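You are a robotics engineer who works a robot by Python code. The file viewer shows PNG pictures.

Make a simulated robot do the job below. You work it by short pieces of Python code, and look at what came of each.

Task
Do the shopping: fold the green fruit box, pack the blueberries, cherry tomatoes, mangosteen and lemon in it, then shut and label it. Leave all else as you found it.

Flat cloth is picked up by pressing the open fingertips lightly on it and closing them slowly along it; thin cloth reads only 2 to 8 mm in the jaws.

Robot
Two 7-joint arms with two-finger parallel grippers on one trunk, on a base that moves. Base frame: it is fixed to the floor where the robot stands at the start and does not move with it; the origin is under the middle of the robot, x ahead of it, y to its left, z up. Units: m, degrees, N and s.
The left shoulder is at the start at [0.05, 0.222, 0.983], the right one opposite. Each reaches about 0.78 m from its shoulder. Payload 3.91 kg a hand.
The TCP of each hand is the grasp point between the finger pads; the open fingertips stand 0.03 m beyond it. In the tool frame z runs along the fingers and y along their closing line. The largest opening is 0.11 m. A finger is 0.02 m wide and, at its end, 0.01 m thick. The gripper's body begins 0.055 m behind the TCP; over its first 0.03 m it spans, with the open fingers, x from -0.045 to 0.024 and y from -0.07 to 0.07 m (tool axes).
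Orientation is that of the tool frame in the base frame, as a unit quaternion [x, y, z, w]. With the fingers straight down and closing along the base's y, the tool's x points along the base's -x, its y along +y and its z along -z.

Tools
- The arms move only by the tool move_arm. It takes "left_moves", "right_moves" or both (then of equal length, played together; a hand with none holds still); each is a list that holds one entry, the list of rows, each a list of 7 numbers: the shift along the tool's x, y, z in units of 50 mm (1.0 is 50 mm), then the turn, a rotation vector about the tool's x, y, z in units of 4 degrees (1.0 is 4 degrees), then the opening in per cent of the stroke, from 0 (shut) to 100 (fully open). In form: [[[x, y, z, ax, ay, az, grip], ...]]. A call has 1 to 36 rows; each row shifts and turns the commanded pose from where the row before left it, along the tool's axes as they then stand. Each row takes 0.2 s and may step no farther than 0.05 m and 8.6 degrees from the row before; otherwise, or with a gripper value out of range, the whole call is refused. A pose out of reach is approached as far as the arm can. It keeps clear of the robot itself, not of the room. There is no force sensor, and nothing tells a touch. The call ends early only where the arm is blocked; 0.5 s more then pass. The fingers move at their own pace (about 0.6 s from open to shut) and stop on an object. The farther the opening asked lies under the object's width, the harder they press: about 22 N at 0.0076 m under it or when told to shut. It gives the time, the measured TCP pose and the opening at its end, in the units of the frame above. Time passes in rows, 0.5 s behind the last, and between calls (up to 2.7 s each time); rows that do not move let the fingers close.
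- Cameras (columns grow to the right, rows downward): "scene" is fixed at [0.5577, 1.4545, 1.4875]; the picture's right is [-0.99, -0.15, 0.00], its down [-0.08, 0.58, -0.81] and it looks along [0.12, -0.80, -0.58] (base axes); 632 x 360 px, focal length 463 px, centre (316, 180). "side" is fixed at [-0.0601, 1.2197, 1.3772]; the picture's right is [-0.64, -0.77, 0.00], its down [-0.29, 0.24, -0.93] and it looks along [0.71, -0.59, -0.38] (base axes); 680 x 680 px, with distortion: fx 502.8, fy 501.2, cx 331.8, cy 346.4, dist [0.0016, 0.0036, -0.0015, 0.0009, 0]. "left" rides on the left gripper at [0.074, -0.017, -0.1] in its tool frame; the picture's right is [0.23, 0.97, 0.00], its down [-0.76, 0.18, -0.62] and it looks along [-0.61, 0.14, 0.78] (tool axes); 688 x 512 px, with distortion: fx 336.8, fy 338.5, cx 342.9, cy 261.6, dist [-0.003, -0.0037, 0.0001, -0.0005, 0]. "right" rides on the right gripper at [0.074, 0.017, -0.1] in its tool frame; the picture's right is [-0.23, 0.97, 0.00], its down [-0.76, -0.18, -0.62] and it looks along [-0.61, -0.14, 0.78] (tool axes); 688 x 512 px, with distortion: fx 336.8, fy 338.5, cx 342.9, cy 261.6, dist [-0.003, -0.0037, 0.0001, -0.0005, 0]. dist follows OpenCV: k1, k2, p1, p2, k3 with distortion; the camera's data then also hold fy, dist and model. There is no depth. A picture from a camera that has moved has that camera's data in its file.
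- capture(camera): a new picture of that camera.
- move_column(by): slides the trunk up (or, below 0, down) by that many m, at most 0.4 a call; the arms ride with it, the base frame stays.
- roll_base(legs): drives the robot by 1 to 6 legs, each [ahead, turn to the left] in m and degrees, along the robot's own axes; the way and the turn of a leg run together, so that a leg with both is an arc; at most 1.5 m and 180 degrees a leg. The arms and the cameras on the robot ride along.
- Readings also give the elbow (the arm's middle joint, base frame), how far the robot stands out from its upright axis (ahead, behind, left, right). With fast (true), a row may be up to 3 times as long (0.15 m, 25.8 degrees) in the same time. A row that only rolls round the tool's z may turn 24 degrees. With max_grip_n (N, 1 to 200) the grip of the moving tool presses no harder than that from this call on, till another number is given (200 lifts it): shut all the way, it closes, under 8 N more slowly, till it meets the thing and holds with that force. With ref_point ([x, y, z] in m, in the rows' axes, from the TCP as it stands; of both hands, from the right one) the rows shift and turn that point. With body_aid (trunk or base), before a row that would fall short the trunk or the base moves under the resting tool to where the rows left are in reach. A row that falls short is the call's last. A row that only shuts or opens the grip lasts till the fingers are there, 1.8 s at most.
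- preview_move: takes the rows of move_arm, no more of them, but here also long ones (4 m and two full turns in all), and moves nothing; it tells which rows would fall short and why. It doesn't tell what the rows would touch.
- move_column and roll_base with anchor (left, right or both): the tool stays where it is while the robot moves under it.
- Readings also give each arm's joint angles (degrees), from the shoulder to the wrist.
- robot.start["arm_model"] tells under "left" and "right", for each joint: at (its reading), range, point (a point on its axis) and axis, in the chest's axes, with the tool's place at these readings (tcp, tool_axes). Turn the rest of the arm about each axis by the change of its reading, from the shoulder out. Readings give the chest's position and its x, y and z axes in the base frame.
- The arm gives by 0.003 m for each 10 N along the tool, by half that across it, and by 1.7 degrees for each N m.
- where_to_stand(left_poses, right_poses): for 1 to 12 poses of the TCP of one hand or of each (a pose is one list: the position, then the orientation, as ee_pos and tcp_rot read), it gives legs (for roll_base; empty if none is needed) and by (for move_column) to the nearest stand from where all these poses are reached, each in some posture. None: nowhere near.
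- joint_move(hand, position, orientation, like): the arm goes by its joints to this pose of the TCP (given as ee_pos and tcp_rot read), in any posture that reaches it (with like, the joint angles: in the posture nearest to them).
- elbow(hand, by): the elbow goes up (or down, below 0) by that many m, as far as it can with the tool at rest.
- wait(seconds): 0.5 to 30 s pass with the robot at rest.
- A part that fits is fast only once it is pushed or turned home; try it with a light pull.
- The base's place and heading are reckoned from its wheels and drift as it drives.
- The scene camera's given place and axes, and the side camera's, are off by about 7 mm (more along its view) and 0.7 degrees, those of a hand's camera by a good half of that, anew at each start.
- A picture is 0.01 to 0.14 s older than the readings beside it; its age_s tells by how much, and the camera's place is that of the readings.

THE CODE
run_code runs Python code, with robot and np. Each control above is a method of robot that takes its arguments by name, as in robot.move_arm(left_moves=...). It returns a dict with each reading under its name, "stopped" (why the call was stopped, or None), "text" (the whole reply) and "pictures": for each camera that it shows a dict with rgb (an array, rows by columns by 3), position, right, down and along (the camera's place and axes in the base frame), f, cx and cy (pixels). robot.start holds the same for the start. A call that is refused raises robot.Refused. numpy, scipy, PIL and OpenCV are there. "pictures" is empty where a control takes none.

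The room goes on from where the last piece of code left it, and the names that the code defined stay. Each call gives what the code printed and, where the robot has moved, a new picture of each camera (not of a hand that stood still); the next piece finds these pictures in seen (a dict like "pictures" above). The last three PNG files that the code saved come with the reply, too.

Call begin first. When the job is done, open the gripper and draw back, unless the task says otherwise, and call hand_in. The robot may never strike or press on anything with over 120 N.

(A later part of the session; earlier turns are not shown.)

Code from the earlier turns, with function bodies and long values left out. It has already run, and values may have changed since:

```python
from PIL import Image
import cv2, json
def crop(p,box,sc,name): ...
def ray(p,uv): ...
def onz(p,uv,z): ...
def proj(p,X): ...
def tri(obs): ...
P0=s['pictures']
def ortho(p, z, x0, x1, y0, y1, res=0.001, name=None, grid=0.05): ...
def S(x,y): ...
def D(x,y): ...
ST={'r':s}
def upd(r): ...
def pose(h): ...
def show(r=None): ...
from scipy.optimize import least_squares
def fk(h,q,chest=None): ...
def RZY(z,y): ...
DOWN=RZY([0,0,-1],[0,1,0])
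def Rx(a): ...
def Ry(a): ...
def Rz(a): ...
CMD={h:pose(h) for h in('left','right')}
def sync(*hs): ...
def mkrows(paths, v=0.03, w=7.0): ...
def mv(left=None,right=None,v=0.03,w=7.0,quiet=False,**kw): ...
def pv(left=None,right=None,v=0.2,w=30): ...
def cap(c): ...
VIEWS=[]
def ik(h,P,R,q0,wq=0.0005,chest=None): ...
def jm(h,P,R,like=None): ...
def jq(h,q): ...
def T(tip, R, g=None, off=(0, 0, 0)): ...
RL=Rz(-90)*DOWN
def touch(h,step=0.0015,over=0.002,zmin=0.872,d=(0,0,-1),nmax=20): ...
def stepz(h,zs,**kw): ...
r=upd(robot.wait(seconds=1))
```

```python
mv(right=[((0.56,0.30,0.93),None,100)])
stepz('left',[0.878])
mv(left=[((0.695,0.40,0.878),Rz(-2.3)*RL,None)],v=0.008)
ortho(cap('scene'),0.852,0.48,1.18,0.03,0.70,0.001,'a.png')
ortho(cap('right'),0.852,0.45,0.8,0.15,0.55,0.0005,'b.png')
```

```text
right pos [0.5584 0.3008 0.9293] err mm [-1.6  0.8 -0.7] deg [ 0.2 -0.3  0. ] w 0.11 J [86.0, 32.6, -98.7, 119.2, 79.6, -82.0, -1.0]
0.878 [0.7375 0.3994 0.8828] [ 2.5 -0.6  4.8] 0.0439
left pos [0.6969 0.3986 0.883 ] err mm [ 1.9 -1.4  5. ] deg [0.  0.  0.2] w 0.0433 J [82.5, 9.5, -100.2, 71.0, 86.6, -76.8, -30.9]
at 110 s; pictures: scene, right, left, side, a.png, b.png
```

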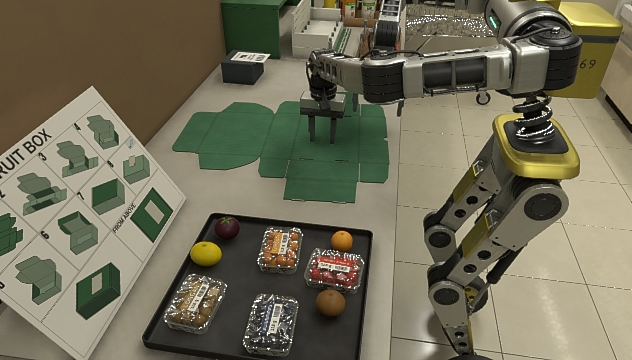

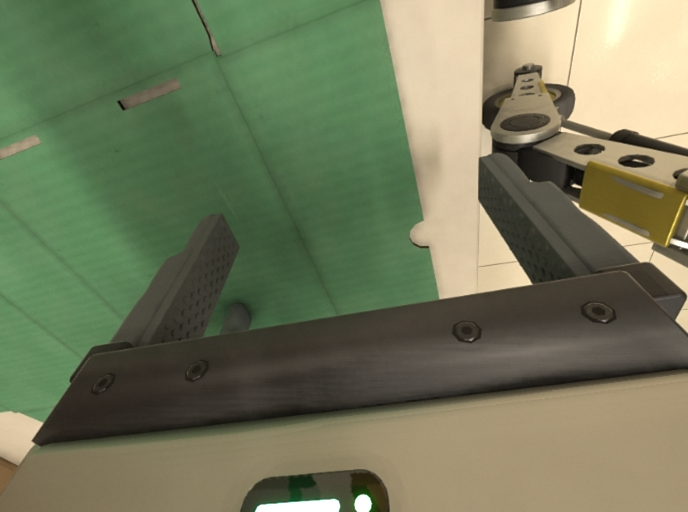

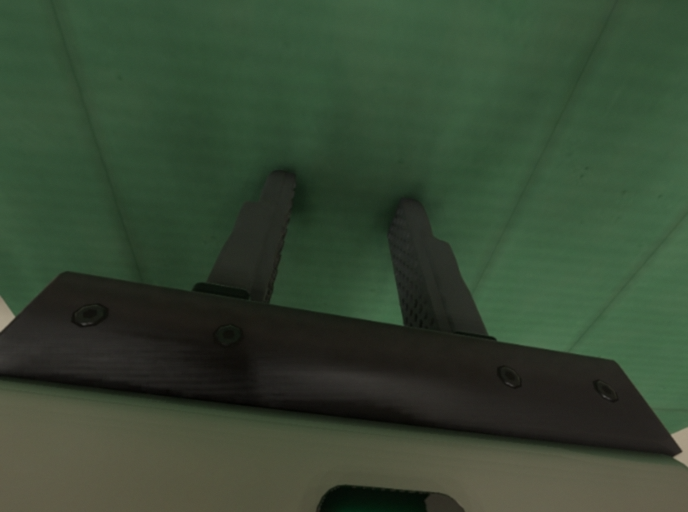

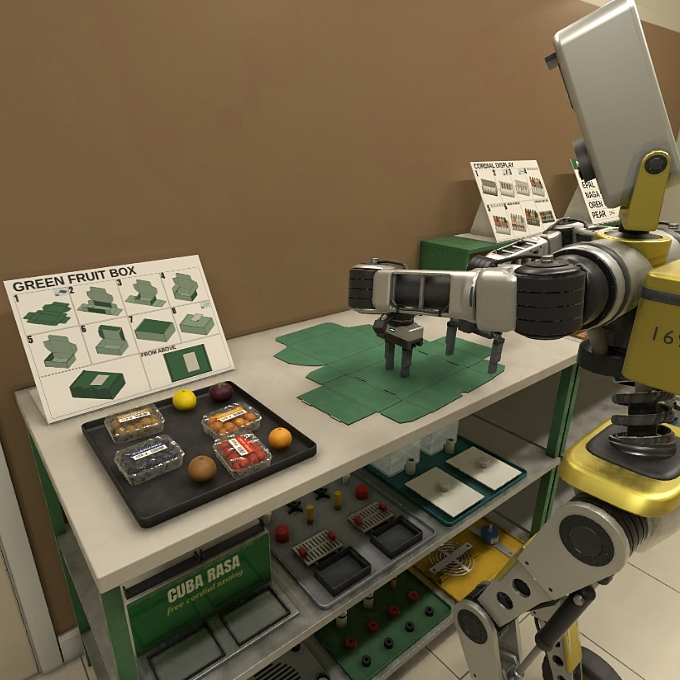

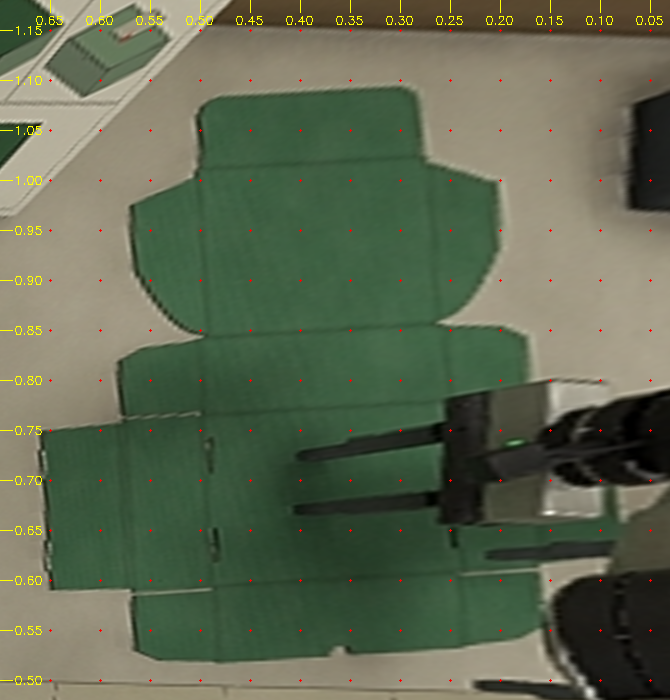

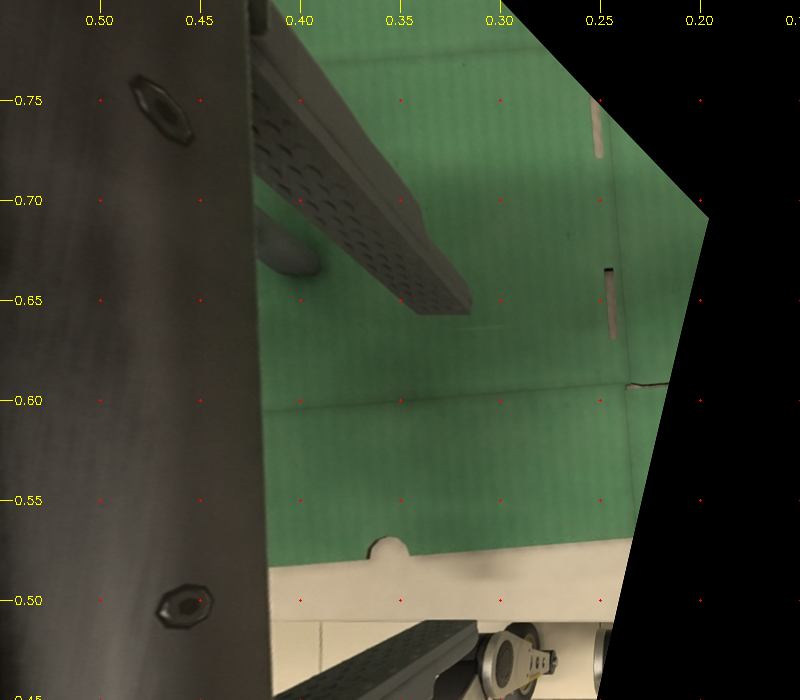

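```python
mv(left=[((0.695,0.40,0.92),None,100)],right=[((0.54,0.22,0.95),None,100)])
mv(left=[((0.73,0.375,0.92),Rz(-175.5)*DOWN,100)],w=8)
mv(left=[((0.73,0.375,0.886),None,100)],v=0.015)
stepz('left',[0.882,0.878])
mv(left=[((0.72,0.372,0.878),Rz(-180)*DOWN,None)],v=0.004,w=1.5)
ortho(cap('scene'),0.852,0.48,1.18,0.03,0.70,0.001,'a.png')
ortho(cap('right'),0.852,0.45,0.8,0.15,0.55,0.0005,'b.png')
```

```text
left pos [0.697  0.4006 0.9212] err mm [2.  0.6 1.2] deg [ 0.2 -0.   0. ] w 0.1101 J [85.9, 11.1, -97.8, 74.4, 88.3, -80.8, -30.0]
right pos [0.5405 0.2212 0.9507] err mm [0.5 1.2 0.7] deg [ 0.2 -0.1  0. ] w 0.11 J [88.3, 50.7, -97.7, 130.6, 81.2, -83.4, -8.1]
left pos [0.7294 0.3754 0.9196] err mm [-0.6  0.4 -0.4] deg [-0.   0.1 -0.1] w 0.1101 J [86.4, 1.9, -98.2, 57.8, 91.4, -81.2, -121.0]
left pos [0.729  0.3743 0.8858] err mm [-1.  -0.7 -0.2] deg [0.1 0.  0.1] w 0.1101 J [82.8, 0.8, -100.4, 55.1, 90.0, -77.4, -121.8]
0.882 [0.7304 0.3745 0.8834] [ 0.4 -0.5  1.4] 0.1098
0.878 [0.7308 0.3745 0.8833] [ 0.8 -0.5  5.3] 0.1101
left pos [0.7221 0.3726 0.8834] err mm [2.1 0.6 5.4] deg [ 0.  -0.2  0.6] w 0.1097 J [82.4, 1.6, -100.4, 57.9, 89.0, -76.9, -123.7]
at 117 s; pictures: scene, right, left, side, a.png, b.png
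```

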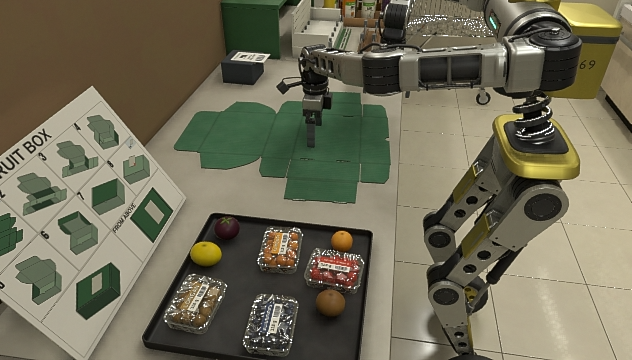

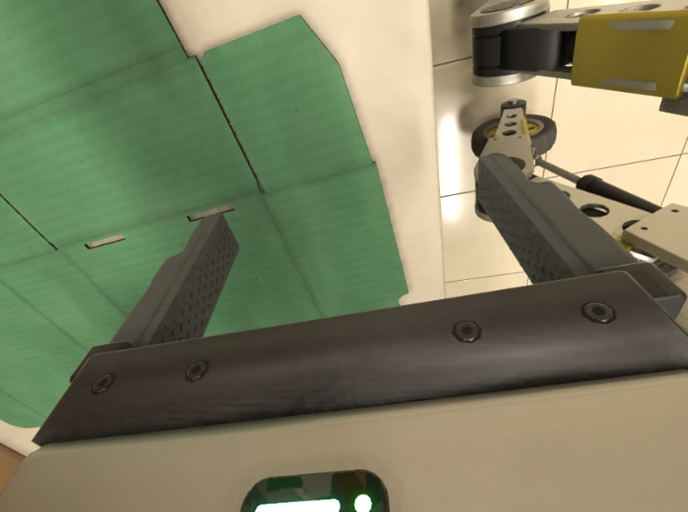

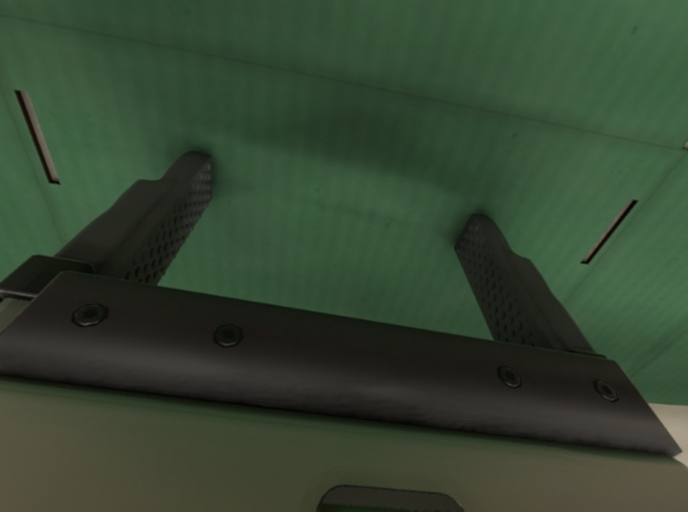

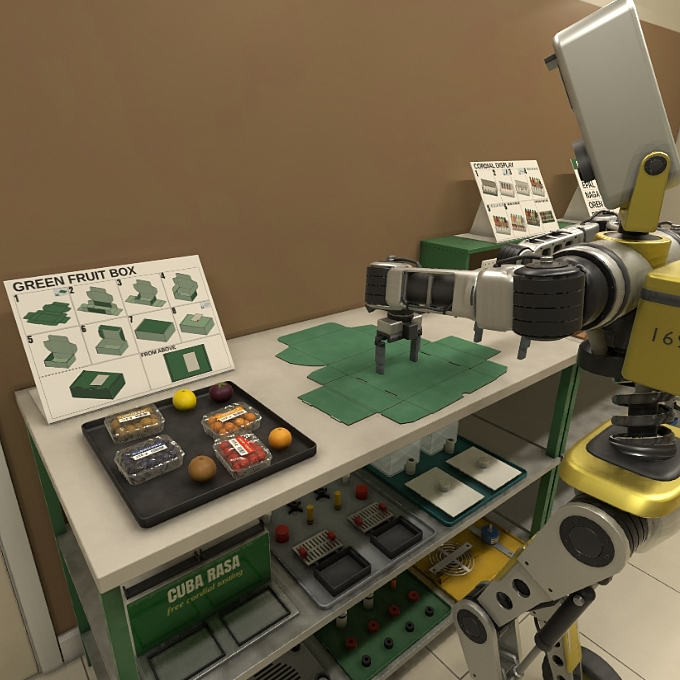

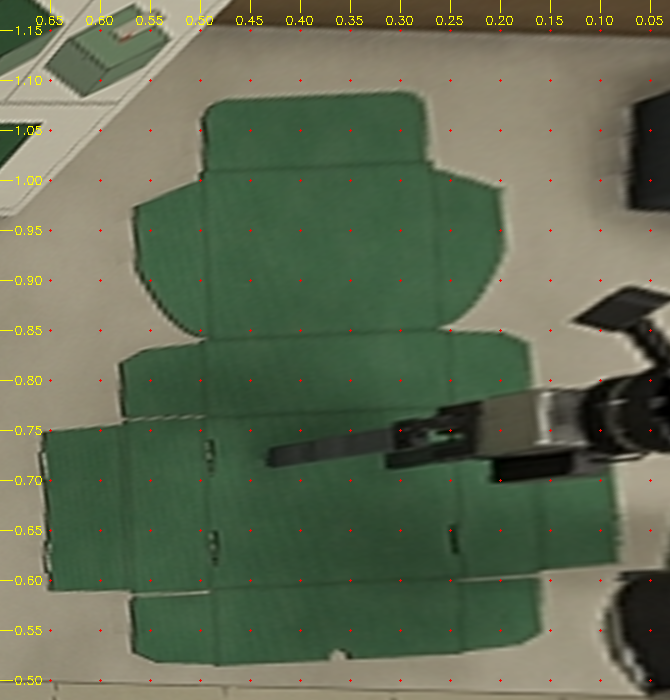

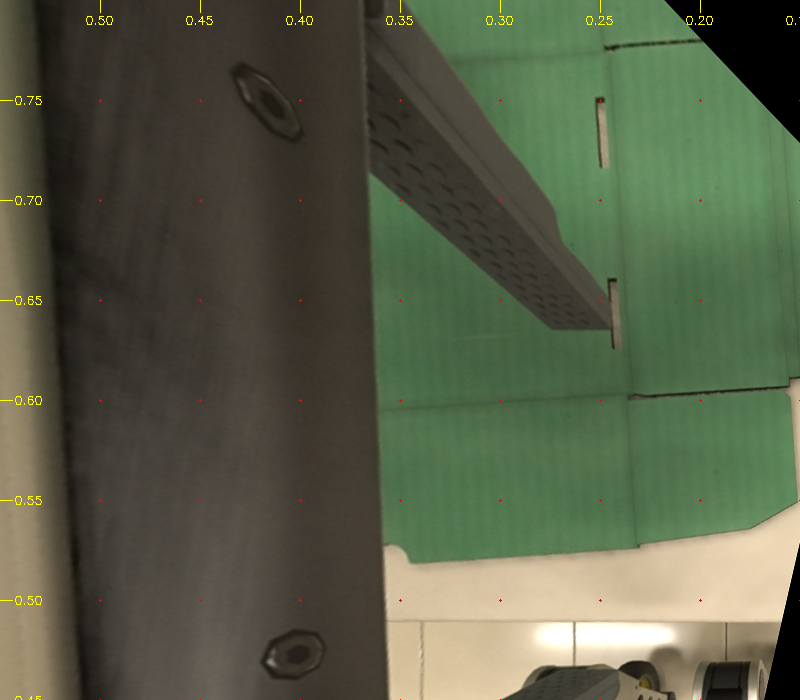

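```python
ortho(VIEWS[0][1],0.853,0.50,0.90,0.05,0.60,0.0004,'a.png')
ortho(VIEWS[4][1],0.853,0.50,0.90,0.15,0.70,0.0004,'b.png')
ortho(VIEWS[6][1],0.853,0.76,1.12,0.15,0.65,0.0004,'c.png')
```

```text
at 117 s; pictures: a.png, b.png, c.png
```

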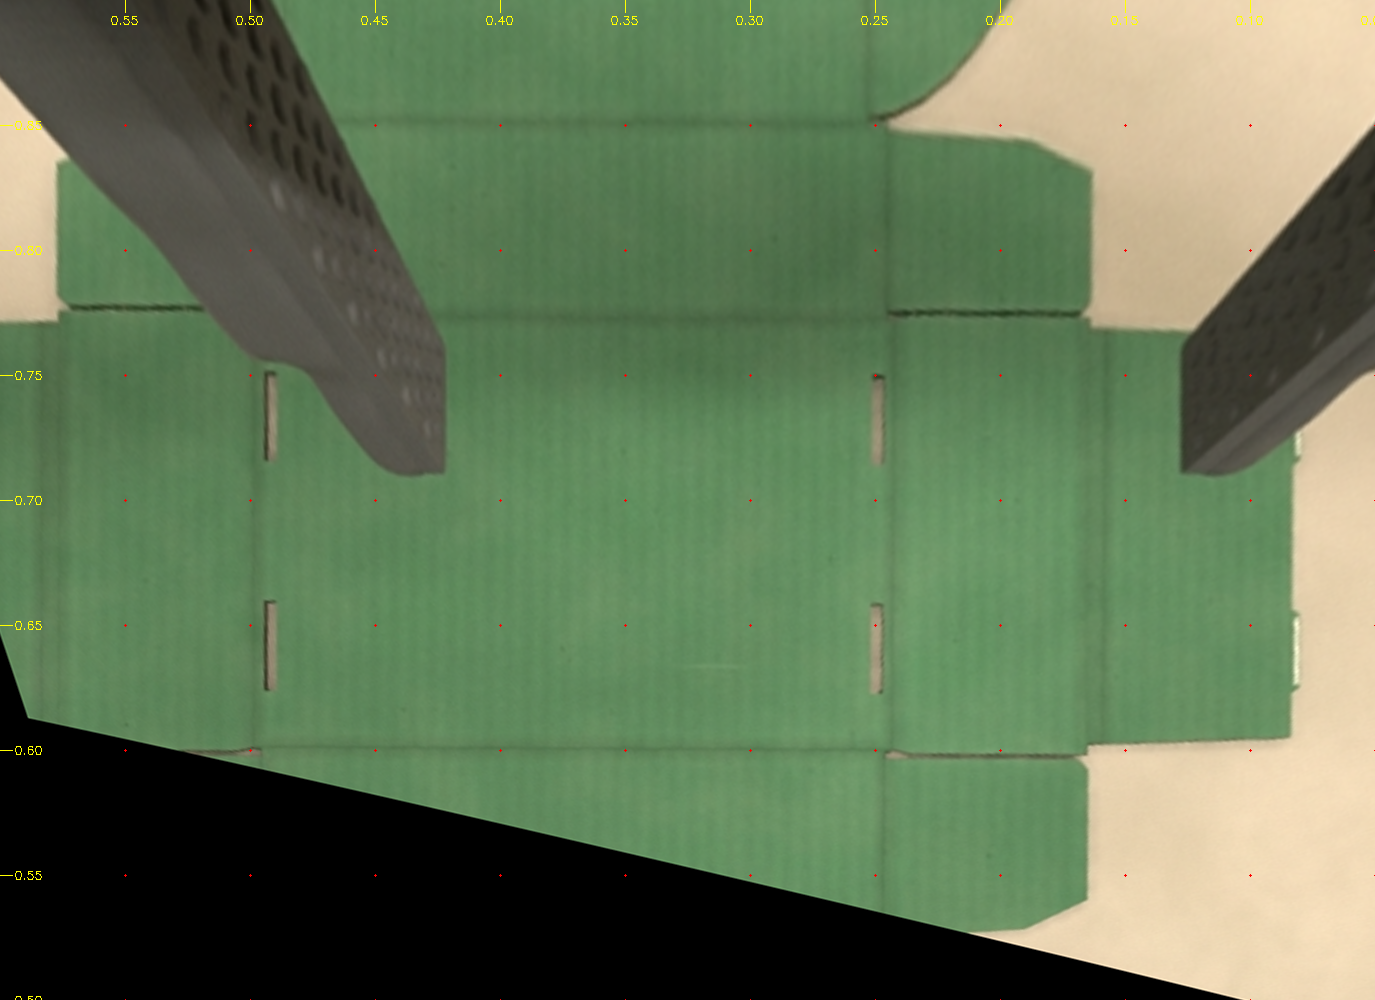

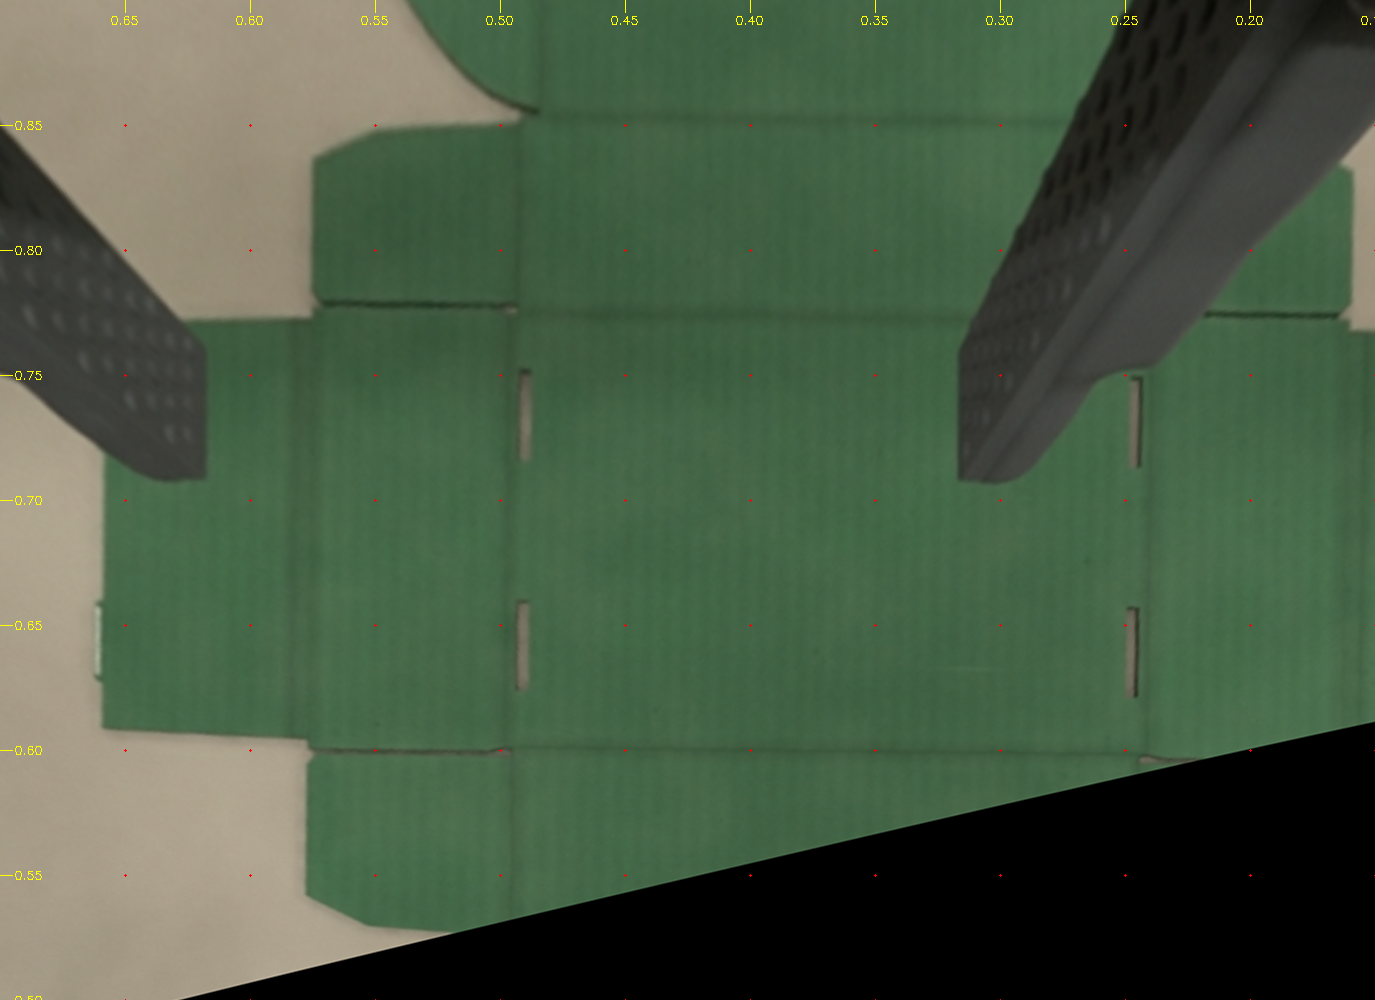

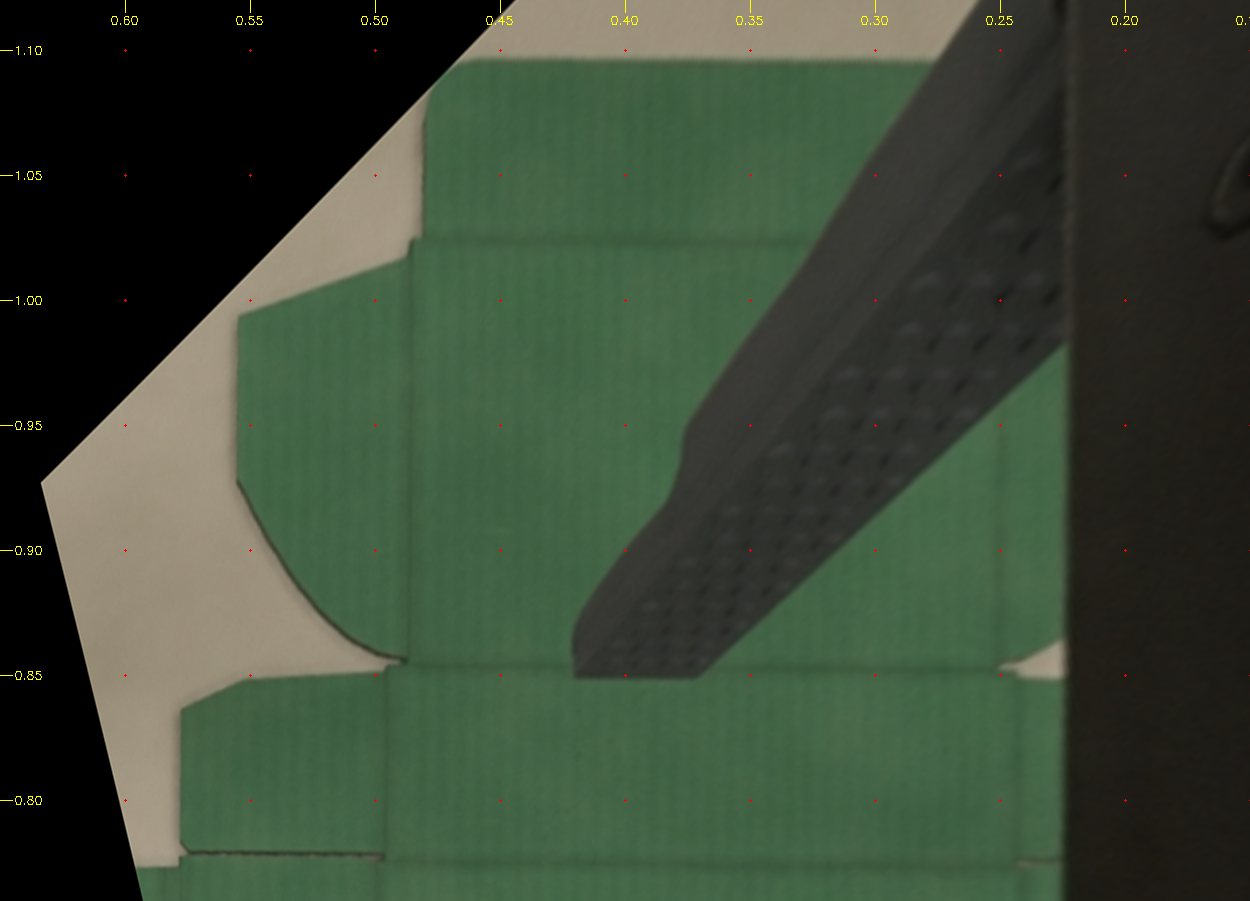

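```python
HU,HV=0.0865,0.1275; HF=0.0765; HB=0.079; LD=0.170; TK=0.073; EV=0.1245; EL=0.082; LV=0.1175; DF=0.069; SO=0.0785; SS=0.0065; SI=0.0755
PAN={}
def addp(n,par,pt,out,poly,key,fac=1): PAN[n]=dict(par=par,pt=np.array(list(pt)+[0.]),out=np.array(list(out)+[0.]),poly=np.array([list(p)+[0.] for p in poly]),key=key,fac=fac)
addp('base',None,(0,0),(1,0),[(-HU,-HV),(HU,-HV),(HU,HV),(-HU,HV)],None)
addp('F','base',(-HU,0),(-1,0),[(-HU,-EV),(-HU,EV),(-HU-HF,EV),(-HU-HF,0.011),(-HU-HF+0.008,0.008),(-HU-HF+0.011,0),(-HU-HF+0.008,-0.008),(-HU-HF,-0.011),(-HU-HF,-EV)],'F')
addp('B','base',(HU,0),(1,0),[(HU,-EV),(HU+HB,-EV),(HU+HB,EV),(HU,EV)],'B')
u1=HU+HB;u2=u1+LD
addp('lid','B',(u1,0),(1,0),[(u1,-LV),(u2,-LV),(u2,LV),(u1,LV)],'lid')
addp('tuck','lid',(u2,0),(1,0),[(u2,-0.113),(u2+TK-0.015,-0.112),(u2+TK-0.004,-0.107),(u2+TK,-0.096),(u2+TK,0.096),(u2+TK-0.004,0.107),(u2+TK-0.015,0.112),(u2,0.113)],'tuck')
for sg,n in((1,'L'),(-1,'R')):
    addp('eF'+n,'F',(0,sg*EV),(0,sg),[(-HU-0.002,sg*EV),(-HU-0.003,sg*(EV+EL)),(-HU-0.060,sg*(EV+EL)),(-HU-0.072,sg*(EV+0.057)),(-HU-0.075,sg*EV)],'eF'+n)
    addp('eB'+n,'B',(0,sg*EV),(0,sg),[(HU+0.002,sg*EV),(HU+0.003,sg*(EV+EL)),(HU+0.060,sg*(EV+EL)),(HU+0.072,sg*(EV+0.057)),(HU+0.076,sg*EV)],'eB'+n)
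    addp('d'+n,'lid',(0,sg*LV),(0,sg),[(u1+0.002,sg*LV),(u1+0.007,sg*(LV+0.017)),(u1+0.02,sg*(LV+0.033)),(u1+0.043,sg*(LV+0.052)),(u1+0.074,sg*(LV+DF)),(u1+0.14,sg*(LV+DF)),(u1+0.164,sg*LV)],'d'+n)
    addp('s'+n,'base',(0,sg*HV),(0,sg),[(-0.088,sg*HV),(0.088,sg*HV),(0.088,sg*(HV+SO)),(-0.088,sg*(HV+SO))],'s'+n)
    addp('t'+n,'s'+n,(0,sg*(HV+SO)),(0,sg),[(-0.084,sg*(HV+SO)),(0.084,sg*(HV+SO)),(0.084,sg*(HV+SO+SS)),(-0.084,sg*(HV+SO+SS))],'i'+n,0.5)
    addp('i'+n,'t'+n,(0,sg*(HV+SO+SS)),(0,sg),[(-0.084,sg*(HV+SO+SS)),(0.084,sg*(HV+SO+SS)),(0.081,sg*(HV+SO+SS+SI)),(-0.081,sg*(HV+SO+SS+SI))],'i'+n,0.5)
BX=dict(x=0.683,y=0.366,z=0.852,yaw=3.5,pitch=0,roll=0,**{k:0. for k in 'F B lid tuck eFL eFR eBL eBR dL dR sL sR iL iR'.split()})
def frames(b):
    M=np.eye(4);M[:3,:3]=(Rz(b['yaw'])*Ry(b['pitch'])*Rx(b['roll'])).as_matrix();M[:3,3]=(b['x'],b['y'],b['z']);Fs={'base':M}
    for n,P in PAN.items():
        if P['par'] is None: continue
        ax=np.cross(P['out'],[0,0,1.]);R=cv2.Rodrigues(ax*np.radians(b[P['key']]*P['fac']))[0]
        H=np.eye(4);H[:3,:3]=R;H[:3,3]=P['pt']-R@P['pt'];Fs[n]=Fs[P['par']]@H
    return Fs
def bp(n,uvw,b=None):
    M=frames(b or BX)[n];q=np.array(list(uvw)+[0]*(3-len(uvw)),float);return M[:3,:3]@q+M[:3,3]
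def W(u,v,h=0): return bp('base',(u,v,h))
def polys(b):
    Fs=frames(b);return {n:P['poly']@Fs[n][:3,:3].T+Fs[n][:3,3] for n,P in PAN.items()}
# corrections for the fixed cameras
CORR={}
def cc(p,name):
    if name not in CORR: return p
    q=dict(p);R,t=CORR[name]
    A=np.stack([p['right'],p['down'],p['along']],1)
    q['position']=np.array(p['position'])+A@t; A2=A@R
    q['right'],q['down'],q['along']=A2[:,0],A2[:,1],A2[:,2];return q
def cap(c):
    r=robot.capture(camera=c); p=cc(r['pictures'][c],c); p['name']=c; return p
def overlay(p,b=None,box=None,sc=2,name=None,draw=True,pts=None):
    b=b or BX; H_,W_=p['rgb'].shape[:2]; box=box or (0,0,W_,H_)
    im=np.array(Image.fromarray(p['rgb'].astype(np.uint8)).crop(box).resize((int((box[2]-box[0])*sc),int((box[3]-box[1])*sc)),Image.LANCZOS))
    def px(X): return (proj(p,X)+0.5-np.array(box[:2]))*sc-0.5
    if draw:
      for n,X in polys(b).items():
        for i in range(len(X)):
            seg=np.linspace(X[i],X[(i+1)%len(X)],8); seg=seg[(seg-p['position'])@p['along']>0.02]
            if len(seg)>1: cv2.polylines(im,[np.clip(px(seg)*16,-1e5,1e5).astype(np.int32)],False,(255,60,255),1,cv2.LINE_AA,4)
    if pts is not None:
        for q in px(np.array(pts)): cv2.circle(im,(int(q[0]),int(q[1])),4,(255,255,0),1)
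    if name: Image.fromarray(im).save(name)
    return im
def greenness(p):
    a=p['rgb'].astype(np.float32); return (a[...,1]-0.5*(a[...,0]+a[...,2]))/(a.sum(2)/3+10)
from scipy.ndimage import map_coordinates, gaussian_filter
def samples(b,step=0.006):
    out=[]
    for n,P in PAN.items():
        X=P['poly']
        for i in range(len(X)):
            a,c=X[i],X[(i+1)%len(X)];L=np.linalg.norm(c-a);k=max(1,int(L/step))
            for t in (np.arange(k)+0.5)/k: out.append((n,a+(c-a)*t,(c-a)/L))
    return out
SAMP=samples(BX); SN=np.array([x[0] for x in SAMP]); SP=np.array([x[1] for x in SAMP]); SD=np.array([x[2] for x in SAMP])
def sworld(b):
    Fs=frames(b);X=np.zeros_like(SP);Dd=X.copy()
    for n,M in Fs.items():
        m=SN==n;X[m]=SP[m]@M[:3,:3].T+M[:3,3];Dd[m]=SD[m]@M[:3,:3].T
    return X,Dd
def silmask(p,b,ss=2):
    H_,W_=p['rgb'].shape[:2];m=np.zeros((H_*ss,W_*ss),np.uint8)
    for n,X in polys(b).items():
        if ((X-p['position'])@p['along']).min()<0.02: continue
        cv2.fillPoly(m,[np.clip(((proj(p,X)+0.5)*ss-0.5)*16,-1e6,1e6).astype(np.int32)],1,cv2.LINE_8,4)
    return cv2.morphologyEx(m,cv2.MORPH_CLOSE,np.ones((5,5),np.uint8))
def matches(p,b,rng):
    # silhouette edges: green inside, bright non-green outside
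    g=gaussian_filter(greenness(p),0.6); lum=gaussian_filter(p['rgb'].astype(np.float32).mean(2),0.6); X,Dd=sworld(b); m=silmask(p,b);H_,W_=g.shape
    ok=(X-p['position'])@p['along']>0.03
    uv=proj(p,X);t=proj(p,X+Dd*0.001)-uv;t/=np.linalg.norm(t,axis=1)[:,None]+1e-12;nn=np.stack([-t[:,1],t[:,0]],1)
    ok&=(uv[:,0]>rng+4)&(uv[:,0]<W_-rng-4)&(uv[:,1]>rng+4)&(uv[:,1]<H_-rng-4)
    res=[];ts=np.arange(-rng-2,rng+2.01,0.25)
    for i in np.where(ok)[0]:
        a=m[tuple(np.round((uv[i]+nn[i]*2)[::-1]*2+0.5).astype(int))];c=m[tuple(np.round((uv[i]-nn[i]*2)[::-1]*2+0.5).astype(int))]
        if a==c: continue
        n_=nn[i]*(1 if c else -1)
        q=uv[i]+ts[:,None]*n_;pr=map_coordinates(g,q.T[::-1],order=1);lu=map_coordinates(lum,q.T[::-1],order=1)
        cand=[k for k in range(8,len(ts)-9) if pr[k]>=0.17>pr[k+1] and pr[k-8]>0.2 and pr[k+8]<0.1 and lu[k+8]>lu[k-8]*1.0]
        if not cand: continue
        k=min(cand,key=lambda k:abs(ts[k])); dl=np.gradient(lu); kk=k-6+np.argmax(dl[k-6:k+8])
        res.append((i,q[kk],n_))
    return res
def fit(ps,keys,b=None,rngs=(10,6,3),camfree=(),verbose=True):
    b=dict(b or BX); scl=np.array([0.001 if k in'xyz' and len(k)==1 else 1. for k in keys]); ps=list(ps)
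    def camadj(p,v):
        A=np.stack([p['right'],p['down'],p['along']],1);q=dict(p);A2=A@cv2.Rodrigues(np.radians(v[:3]))[0];q['position']=np.array(p['position'])+A@v[3:]*0.001
        q['right'],q['down'],q['along']=A2[:,0],A2[:,1],A2[:,2];return q
    x=np.zeros(len(keys)+6*len(camfree));b0=dict(b)
    def build(x):
        bb=dict(b0)
        for k,s_,d in zip(keys,scl,x): bb[k]=b0[k]+d*s_
        pp=[camadj(p,x[len(keys)+6*camfree.index(p['name']):][:6]) if p.get('name') in camfree else p for p in ps]
        return bb,pp
    for rng in rngs:
        bb,pp=build(x);MM=[matches(p,bb,rng) for p in pp]
        MM=[(np.array([m[0] for m in M],int),np.array([m[1] for m in M]).reshape(-1,2),np.array([m[2] for m in M]).reshape(-1,2)) for M in MM]
        def f(x):
            bb,pp=build(x);X,_=sworld(bb)
            r=[((proj(p,X[i])-q)*n).sum(1) for p,(i,q,n) in zip(pp,MM) if len(i)]
            return np.concatenate(r+[x[:len(keys)]*0.05,x[len(keys):]*np.tile([2,2,2,0.25,0.25,0.25],len(camfree))])
        o=least_squares(f,x,loss='soft_l1',f_scale=0.7,diff_step=None);x=o.x
    bb,pp=build(x)
    if verbose: print('n',[len(m[0]) for m in MM],'med',np.round(np.median(np.abs(o.fun)),2),{k:round(float(bb[k]),4 if len(k)==1 and k in'xyz' else 1) for k in keys})
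    if camfree: return bb,x[len(keys):].reshape(-1,6)
    return bb
b0=dict(BX,x=0.687,y=0.370,yaw=-0.4)
for h,p,_ in VIEWS: p['name']=h; fit([p],['x','y','yaw'],b0)
b0,cv=fit([v[1] for v in VIEWS],['x','y','yaw'],b0,camfree=('left','right')); print(cv)
```

```text
n [109] med 0.25 {'x': 0.6875, 'y': 0.3705, 'yaw': -0.3}
n [143] med 0.49 {'x': 0.687, 'y': 0.3718, 'yaw': -0.2}
n [85] med 0.44 {'x': 0.6863, 'y': 0.3698, 'yaw': -0.0}
n [48] med 0.26 {'x': 0.6912, 'y': 0.3702, 'yaw': -0.4}
n [102] med 0.49 {'x': 0.6869, 'y': 0.371, 'yaw': -0.6}
n [135] med 0.58 {'x': 0.6841, 'y': 0.3702, 'yaw': -1.0}
n [134] med 0.99 {'x': 0.6867, 'y': 0.3736, 'yaw': -0.9}
n [108, 144, 87, 49, 108, 139, 136] med 0.49 {'x': 0.689, 'y': 0.3698, 'yaw': -0.3}
[[ 0.1523  0.428  -0.2054 -1.4509  2.1496  4.6491]
 [-0.1693 -0.0487 -0.0147 -1.4742 -0.1023  2.0945]]
at 117 s; pictures: none, as the robot has not moved
```

```python
ims=[]
for i in (0,4):
    h,p,(P,R)=VIEWS[i]
    pts=[P+R.apply([sx*0.009,sy*0.055,0.03]) for sx in(1,-1) for sy in(1,-1)]
    print(h,proj(p,pts), R.inv().apply(p['position']-P))
    a=overlay(p,box=(180,140,260,260),sc=7,draw=False,pts=pts);b=overlay(p,box=(440,140,520,260),sc=7,draw=False,pts=pts)
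    Image.fromarray(np.hstack([a,b])).save('f%d.png'%i)
```

```text
right [[472.4299 165.2554]
 [220.1885 218.3843]
 [472.1007 204.0928]
 [236.9005 249.9669]] [ 0.0737  0.0164 -0.1   ]
left [[464.1317 214.6268]
 [209.6115 160.4327]
 [447.4113 246.6619]
 [210.1577 200.0067]] [ 0.0718 -0.0154 -0.1001]
at 117 s; pictures: f0.png, f4.png
```

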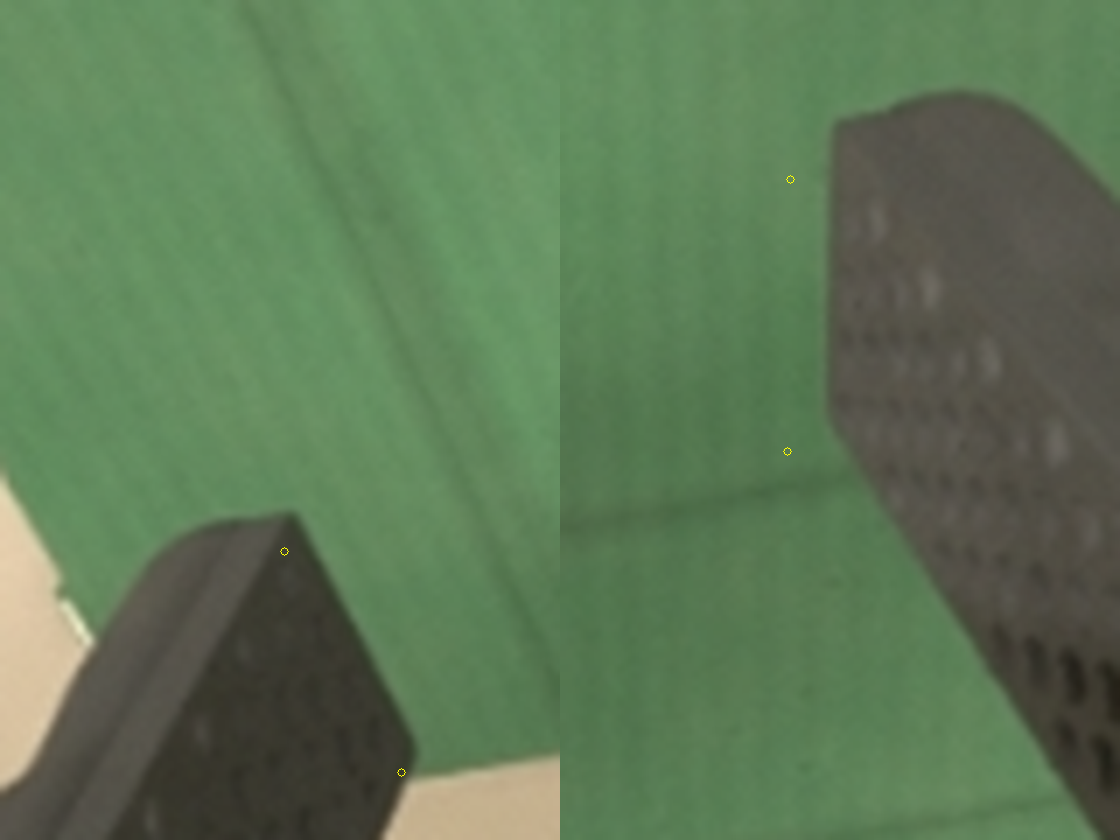

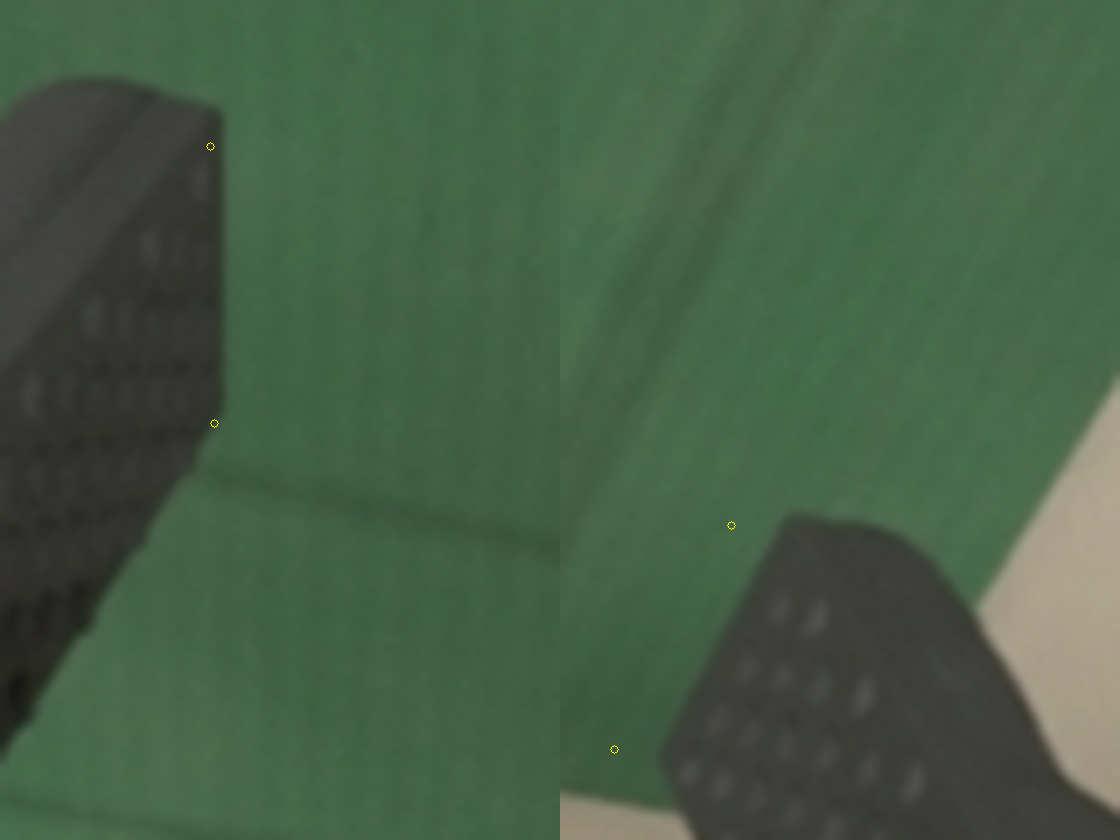

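```python
def nomcam(h):
    sg=1 if h=='right' else -1
    al=np.array([-0.606,-0.1415*sg,0.7828]);al/=np.linalg.norm(al);rt=np.array([-0.2274*sg,0.9738,0]);rt-=al*(rt@al);rt/=np.linalg.norm(rt)
    return dict(VIEWS[0][1],position=np.array([0.074,0.017*sg,-0.1]),right=rt,down=np.cross(al,rt),along=al)
FC={'right':np.array([(478.8,157.2),(221.6,212.8),(477.8,198.8),(239,246.6)]),'left':np.array([(472.3,213.1),(211,155.2),(453.9,248),(211.2,198.2)])}
def camadj(p,v):
    A=np.stack([p['right'],p['down'],p['along']],1);q=dict(p);A2=A@cv2.Rodrigues(np.radians(v[:3]))[0];q['position']=np.array(p['position'])+A@v[3:]*0.001
    q['right'],q['down'],q['along']=A2[:,0],A2[:,1],A2[:,2];return q
b0['z']=0.8522
allv=[v[1] for v in VIEWS]
MM=[]
for p in allv:
    bb=fit([p],['x','y','yaw'],b0,verbose=False);M=matches(p,bb,3);MM.append((np.array([m[0] for m in M],int),np.array([m[1] for m in M]),np.array([m[2] for m in M])))
def f(x):
    bb=dict(b0,x=b0['x']+x[0]*1e-3,y=b0['y']+x[1]*1e-3,yaw=b0['yaw']+x[2]);X,_=sworld(bb);c={'left':x[3:9],'right':x[9:15]};r=[]
    for k,(p,(i,q,n)) in enumerate(zip(allv,MM)):
        d=x[17+6*k:23+6*k];r.append(((proj(camadj(p,c[p['name']]+d),X[i])-q)*n).sum(1)*0.4);r.append(d/np.array([.15,.15,.15,1,1,1]))
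    for h in c:
        pts=[[sx*(0.0095+x[15]*1e-3),sy*0.055,0.03+x[16]*1e-3] for sx in(1,-1) for sy in(1,-1)]
        r.append((proj(camadj(nomcam(h),c[h]),pts)-FC[h]).ravel()*1.5);r.append(c[h]/np.array([.4,.4,.4,4,4,4]))
    r.append(x[15:17]/0.7)
    return np.concatenate(r)
o=least_squares(f,np.zeros(17+6*len(allv)),loss='soft_l1');x=o.x;print(x[:17]);print(x[17:].reshape(-1,6))
for h,v in(('left',x[3:9]),('right',x[9:15])): CORR[h]=(cv2.Rodrigues(np.radians(v[:3]))[0],v[3:]*0.001)
B0=dict(b0,x=b0['x']+x[0]*1e-3,y=b0['y']+x[1]*1e-3,yaw=b0['yaw']+x[2]);print(B0)
for n in('scene','side'):
    p=dict(P0[n],name=n); _,v=fit([p],[],B0,rngs=(10,8,5,3),camfree=(n,));print(v);v=v[0];CORR[n]=(cv2.Rodrigues(np.radians(v[:3]))[0],v[3:]*0.001)
overlay(cc(P0['scene'],'scene'),B0,(150,60,420,220),5,'a.png');overlay(cc(P0['side'],'side'),B0,(260,300,520,440),5,'b.png')
BX['z']=0.8522
ps=[cap(c) for c in('right','scene','side')]
BX=fit(ps,['x','y','yaw'],BX); fit(ps[:1],['x','y','yaw'],BX); overlay(ps[0],BX,(0,0,688,340),2,'c.png');
```

```text
[ 1.0766 -0.898   0.0168  0.0798  0.2791 -0.2116 -1.3449  2.3433  5.5237  0.0004 -0.1099 -0.0116 -1.5927  2.5153  2.8053 -0.0858  0.0708]
[[ 0.0088  0.0599 -0.0051  0.6507 -0.2195 -0.1067]
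 [-0.0338 -0.0021 -0.0511  0.1238 -0.4649  0.4458]
 [ 0.0934 -0.1125  0.0223 -0.2347 -0.8884 -0.2658]
 [ 0.05    0.0905  0.0121  0.3415 -0.2799 -0.2293]
 [ 0.0618 -0.1005 -0.0576 -0.5014 -0.3416 -0.7744]
 [-0.0869  0.0298 -0.0292  0.0632 -0.1123  0.1582]
 [ 0.0414  0.1689  0.0565  0.6597  0.4175 -0.3479]]
{'x': np.float64(0.6900429507686888), 'y': np.float64(0.36887237206496176), 'z': 0.8522, 'yaw': np.float64(-0.3074747776604973), 'pitch': 0, 'roll': 0, 'F': 0.0, 'B': 0.0, 'lid': 0.0, 'tuck': 0.0, 'eFL': 0.0, 'eFR': 0.0, 'eBL': 0.0, 'eBR': 0.0, 'dL': 0.0, 'dR': 0.0, 'sL': 0.0, 'sR': 0.0, 'iL': 0.0, 'iR': 0.0}
n [367] med 0.25 {}
[[ -0.1943  -0.9439  -0.6946  18.5079  -3.8369 -13.8637]]
n [353] med 0.25 {}
[[ 0.1362 -0.8577 -0.5344 10.1358  4.2975  0.3282]]
n [54, 339, 320] med 0.25 {'x': 0.6845, 'y': 0.3696, 'yaw': 3.6}
n [54] med 0.56 {'x': 0.683, 'y': 0.3703, 'yaw': 3.9}
at 117 s; pictures: a.png, b.png, c.png
```

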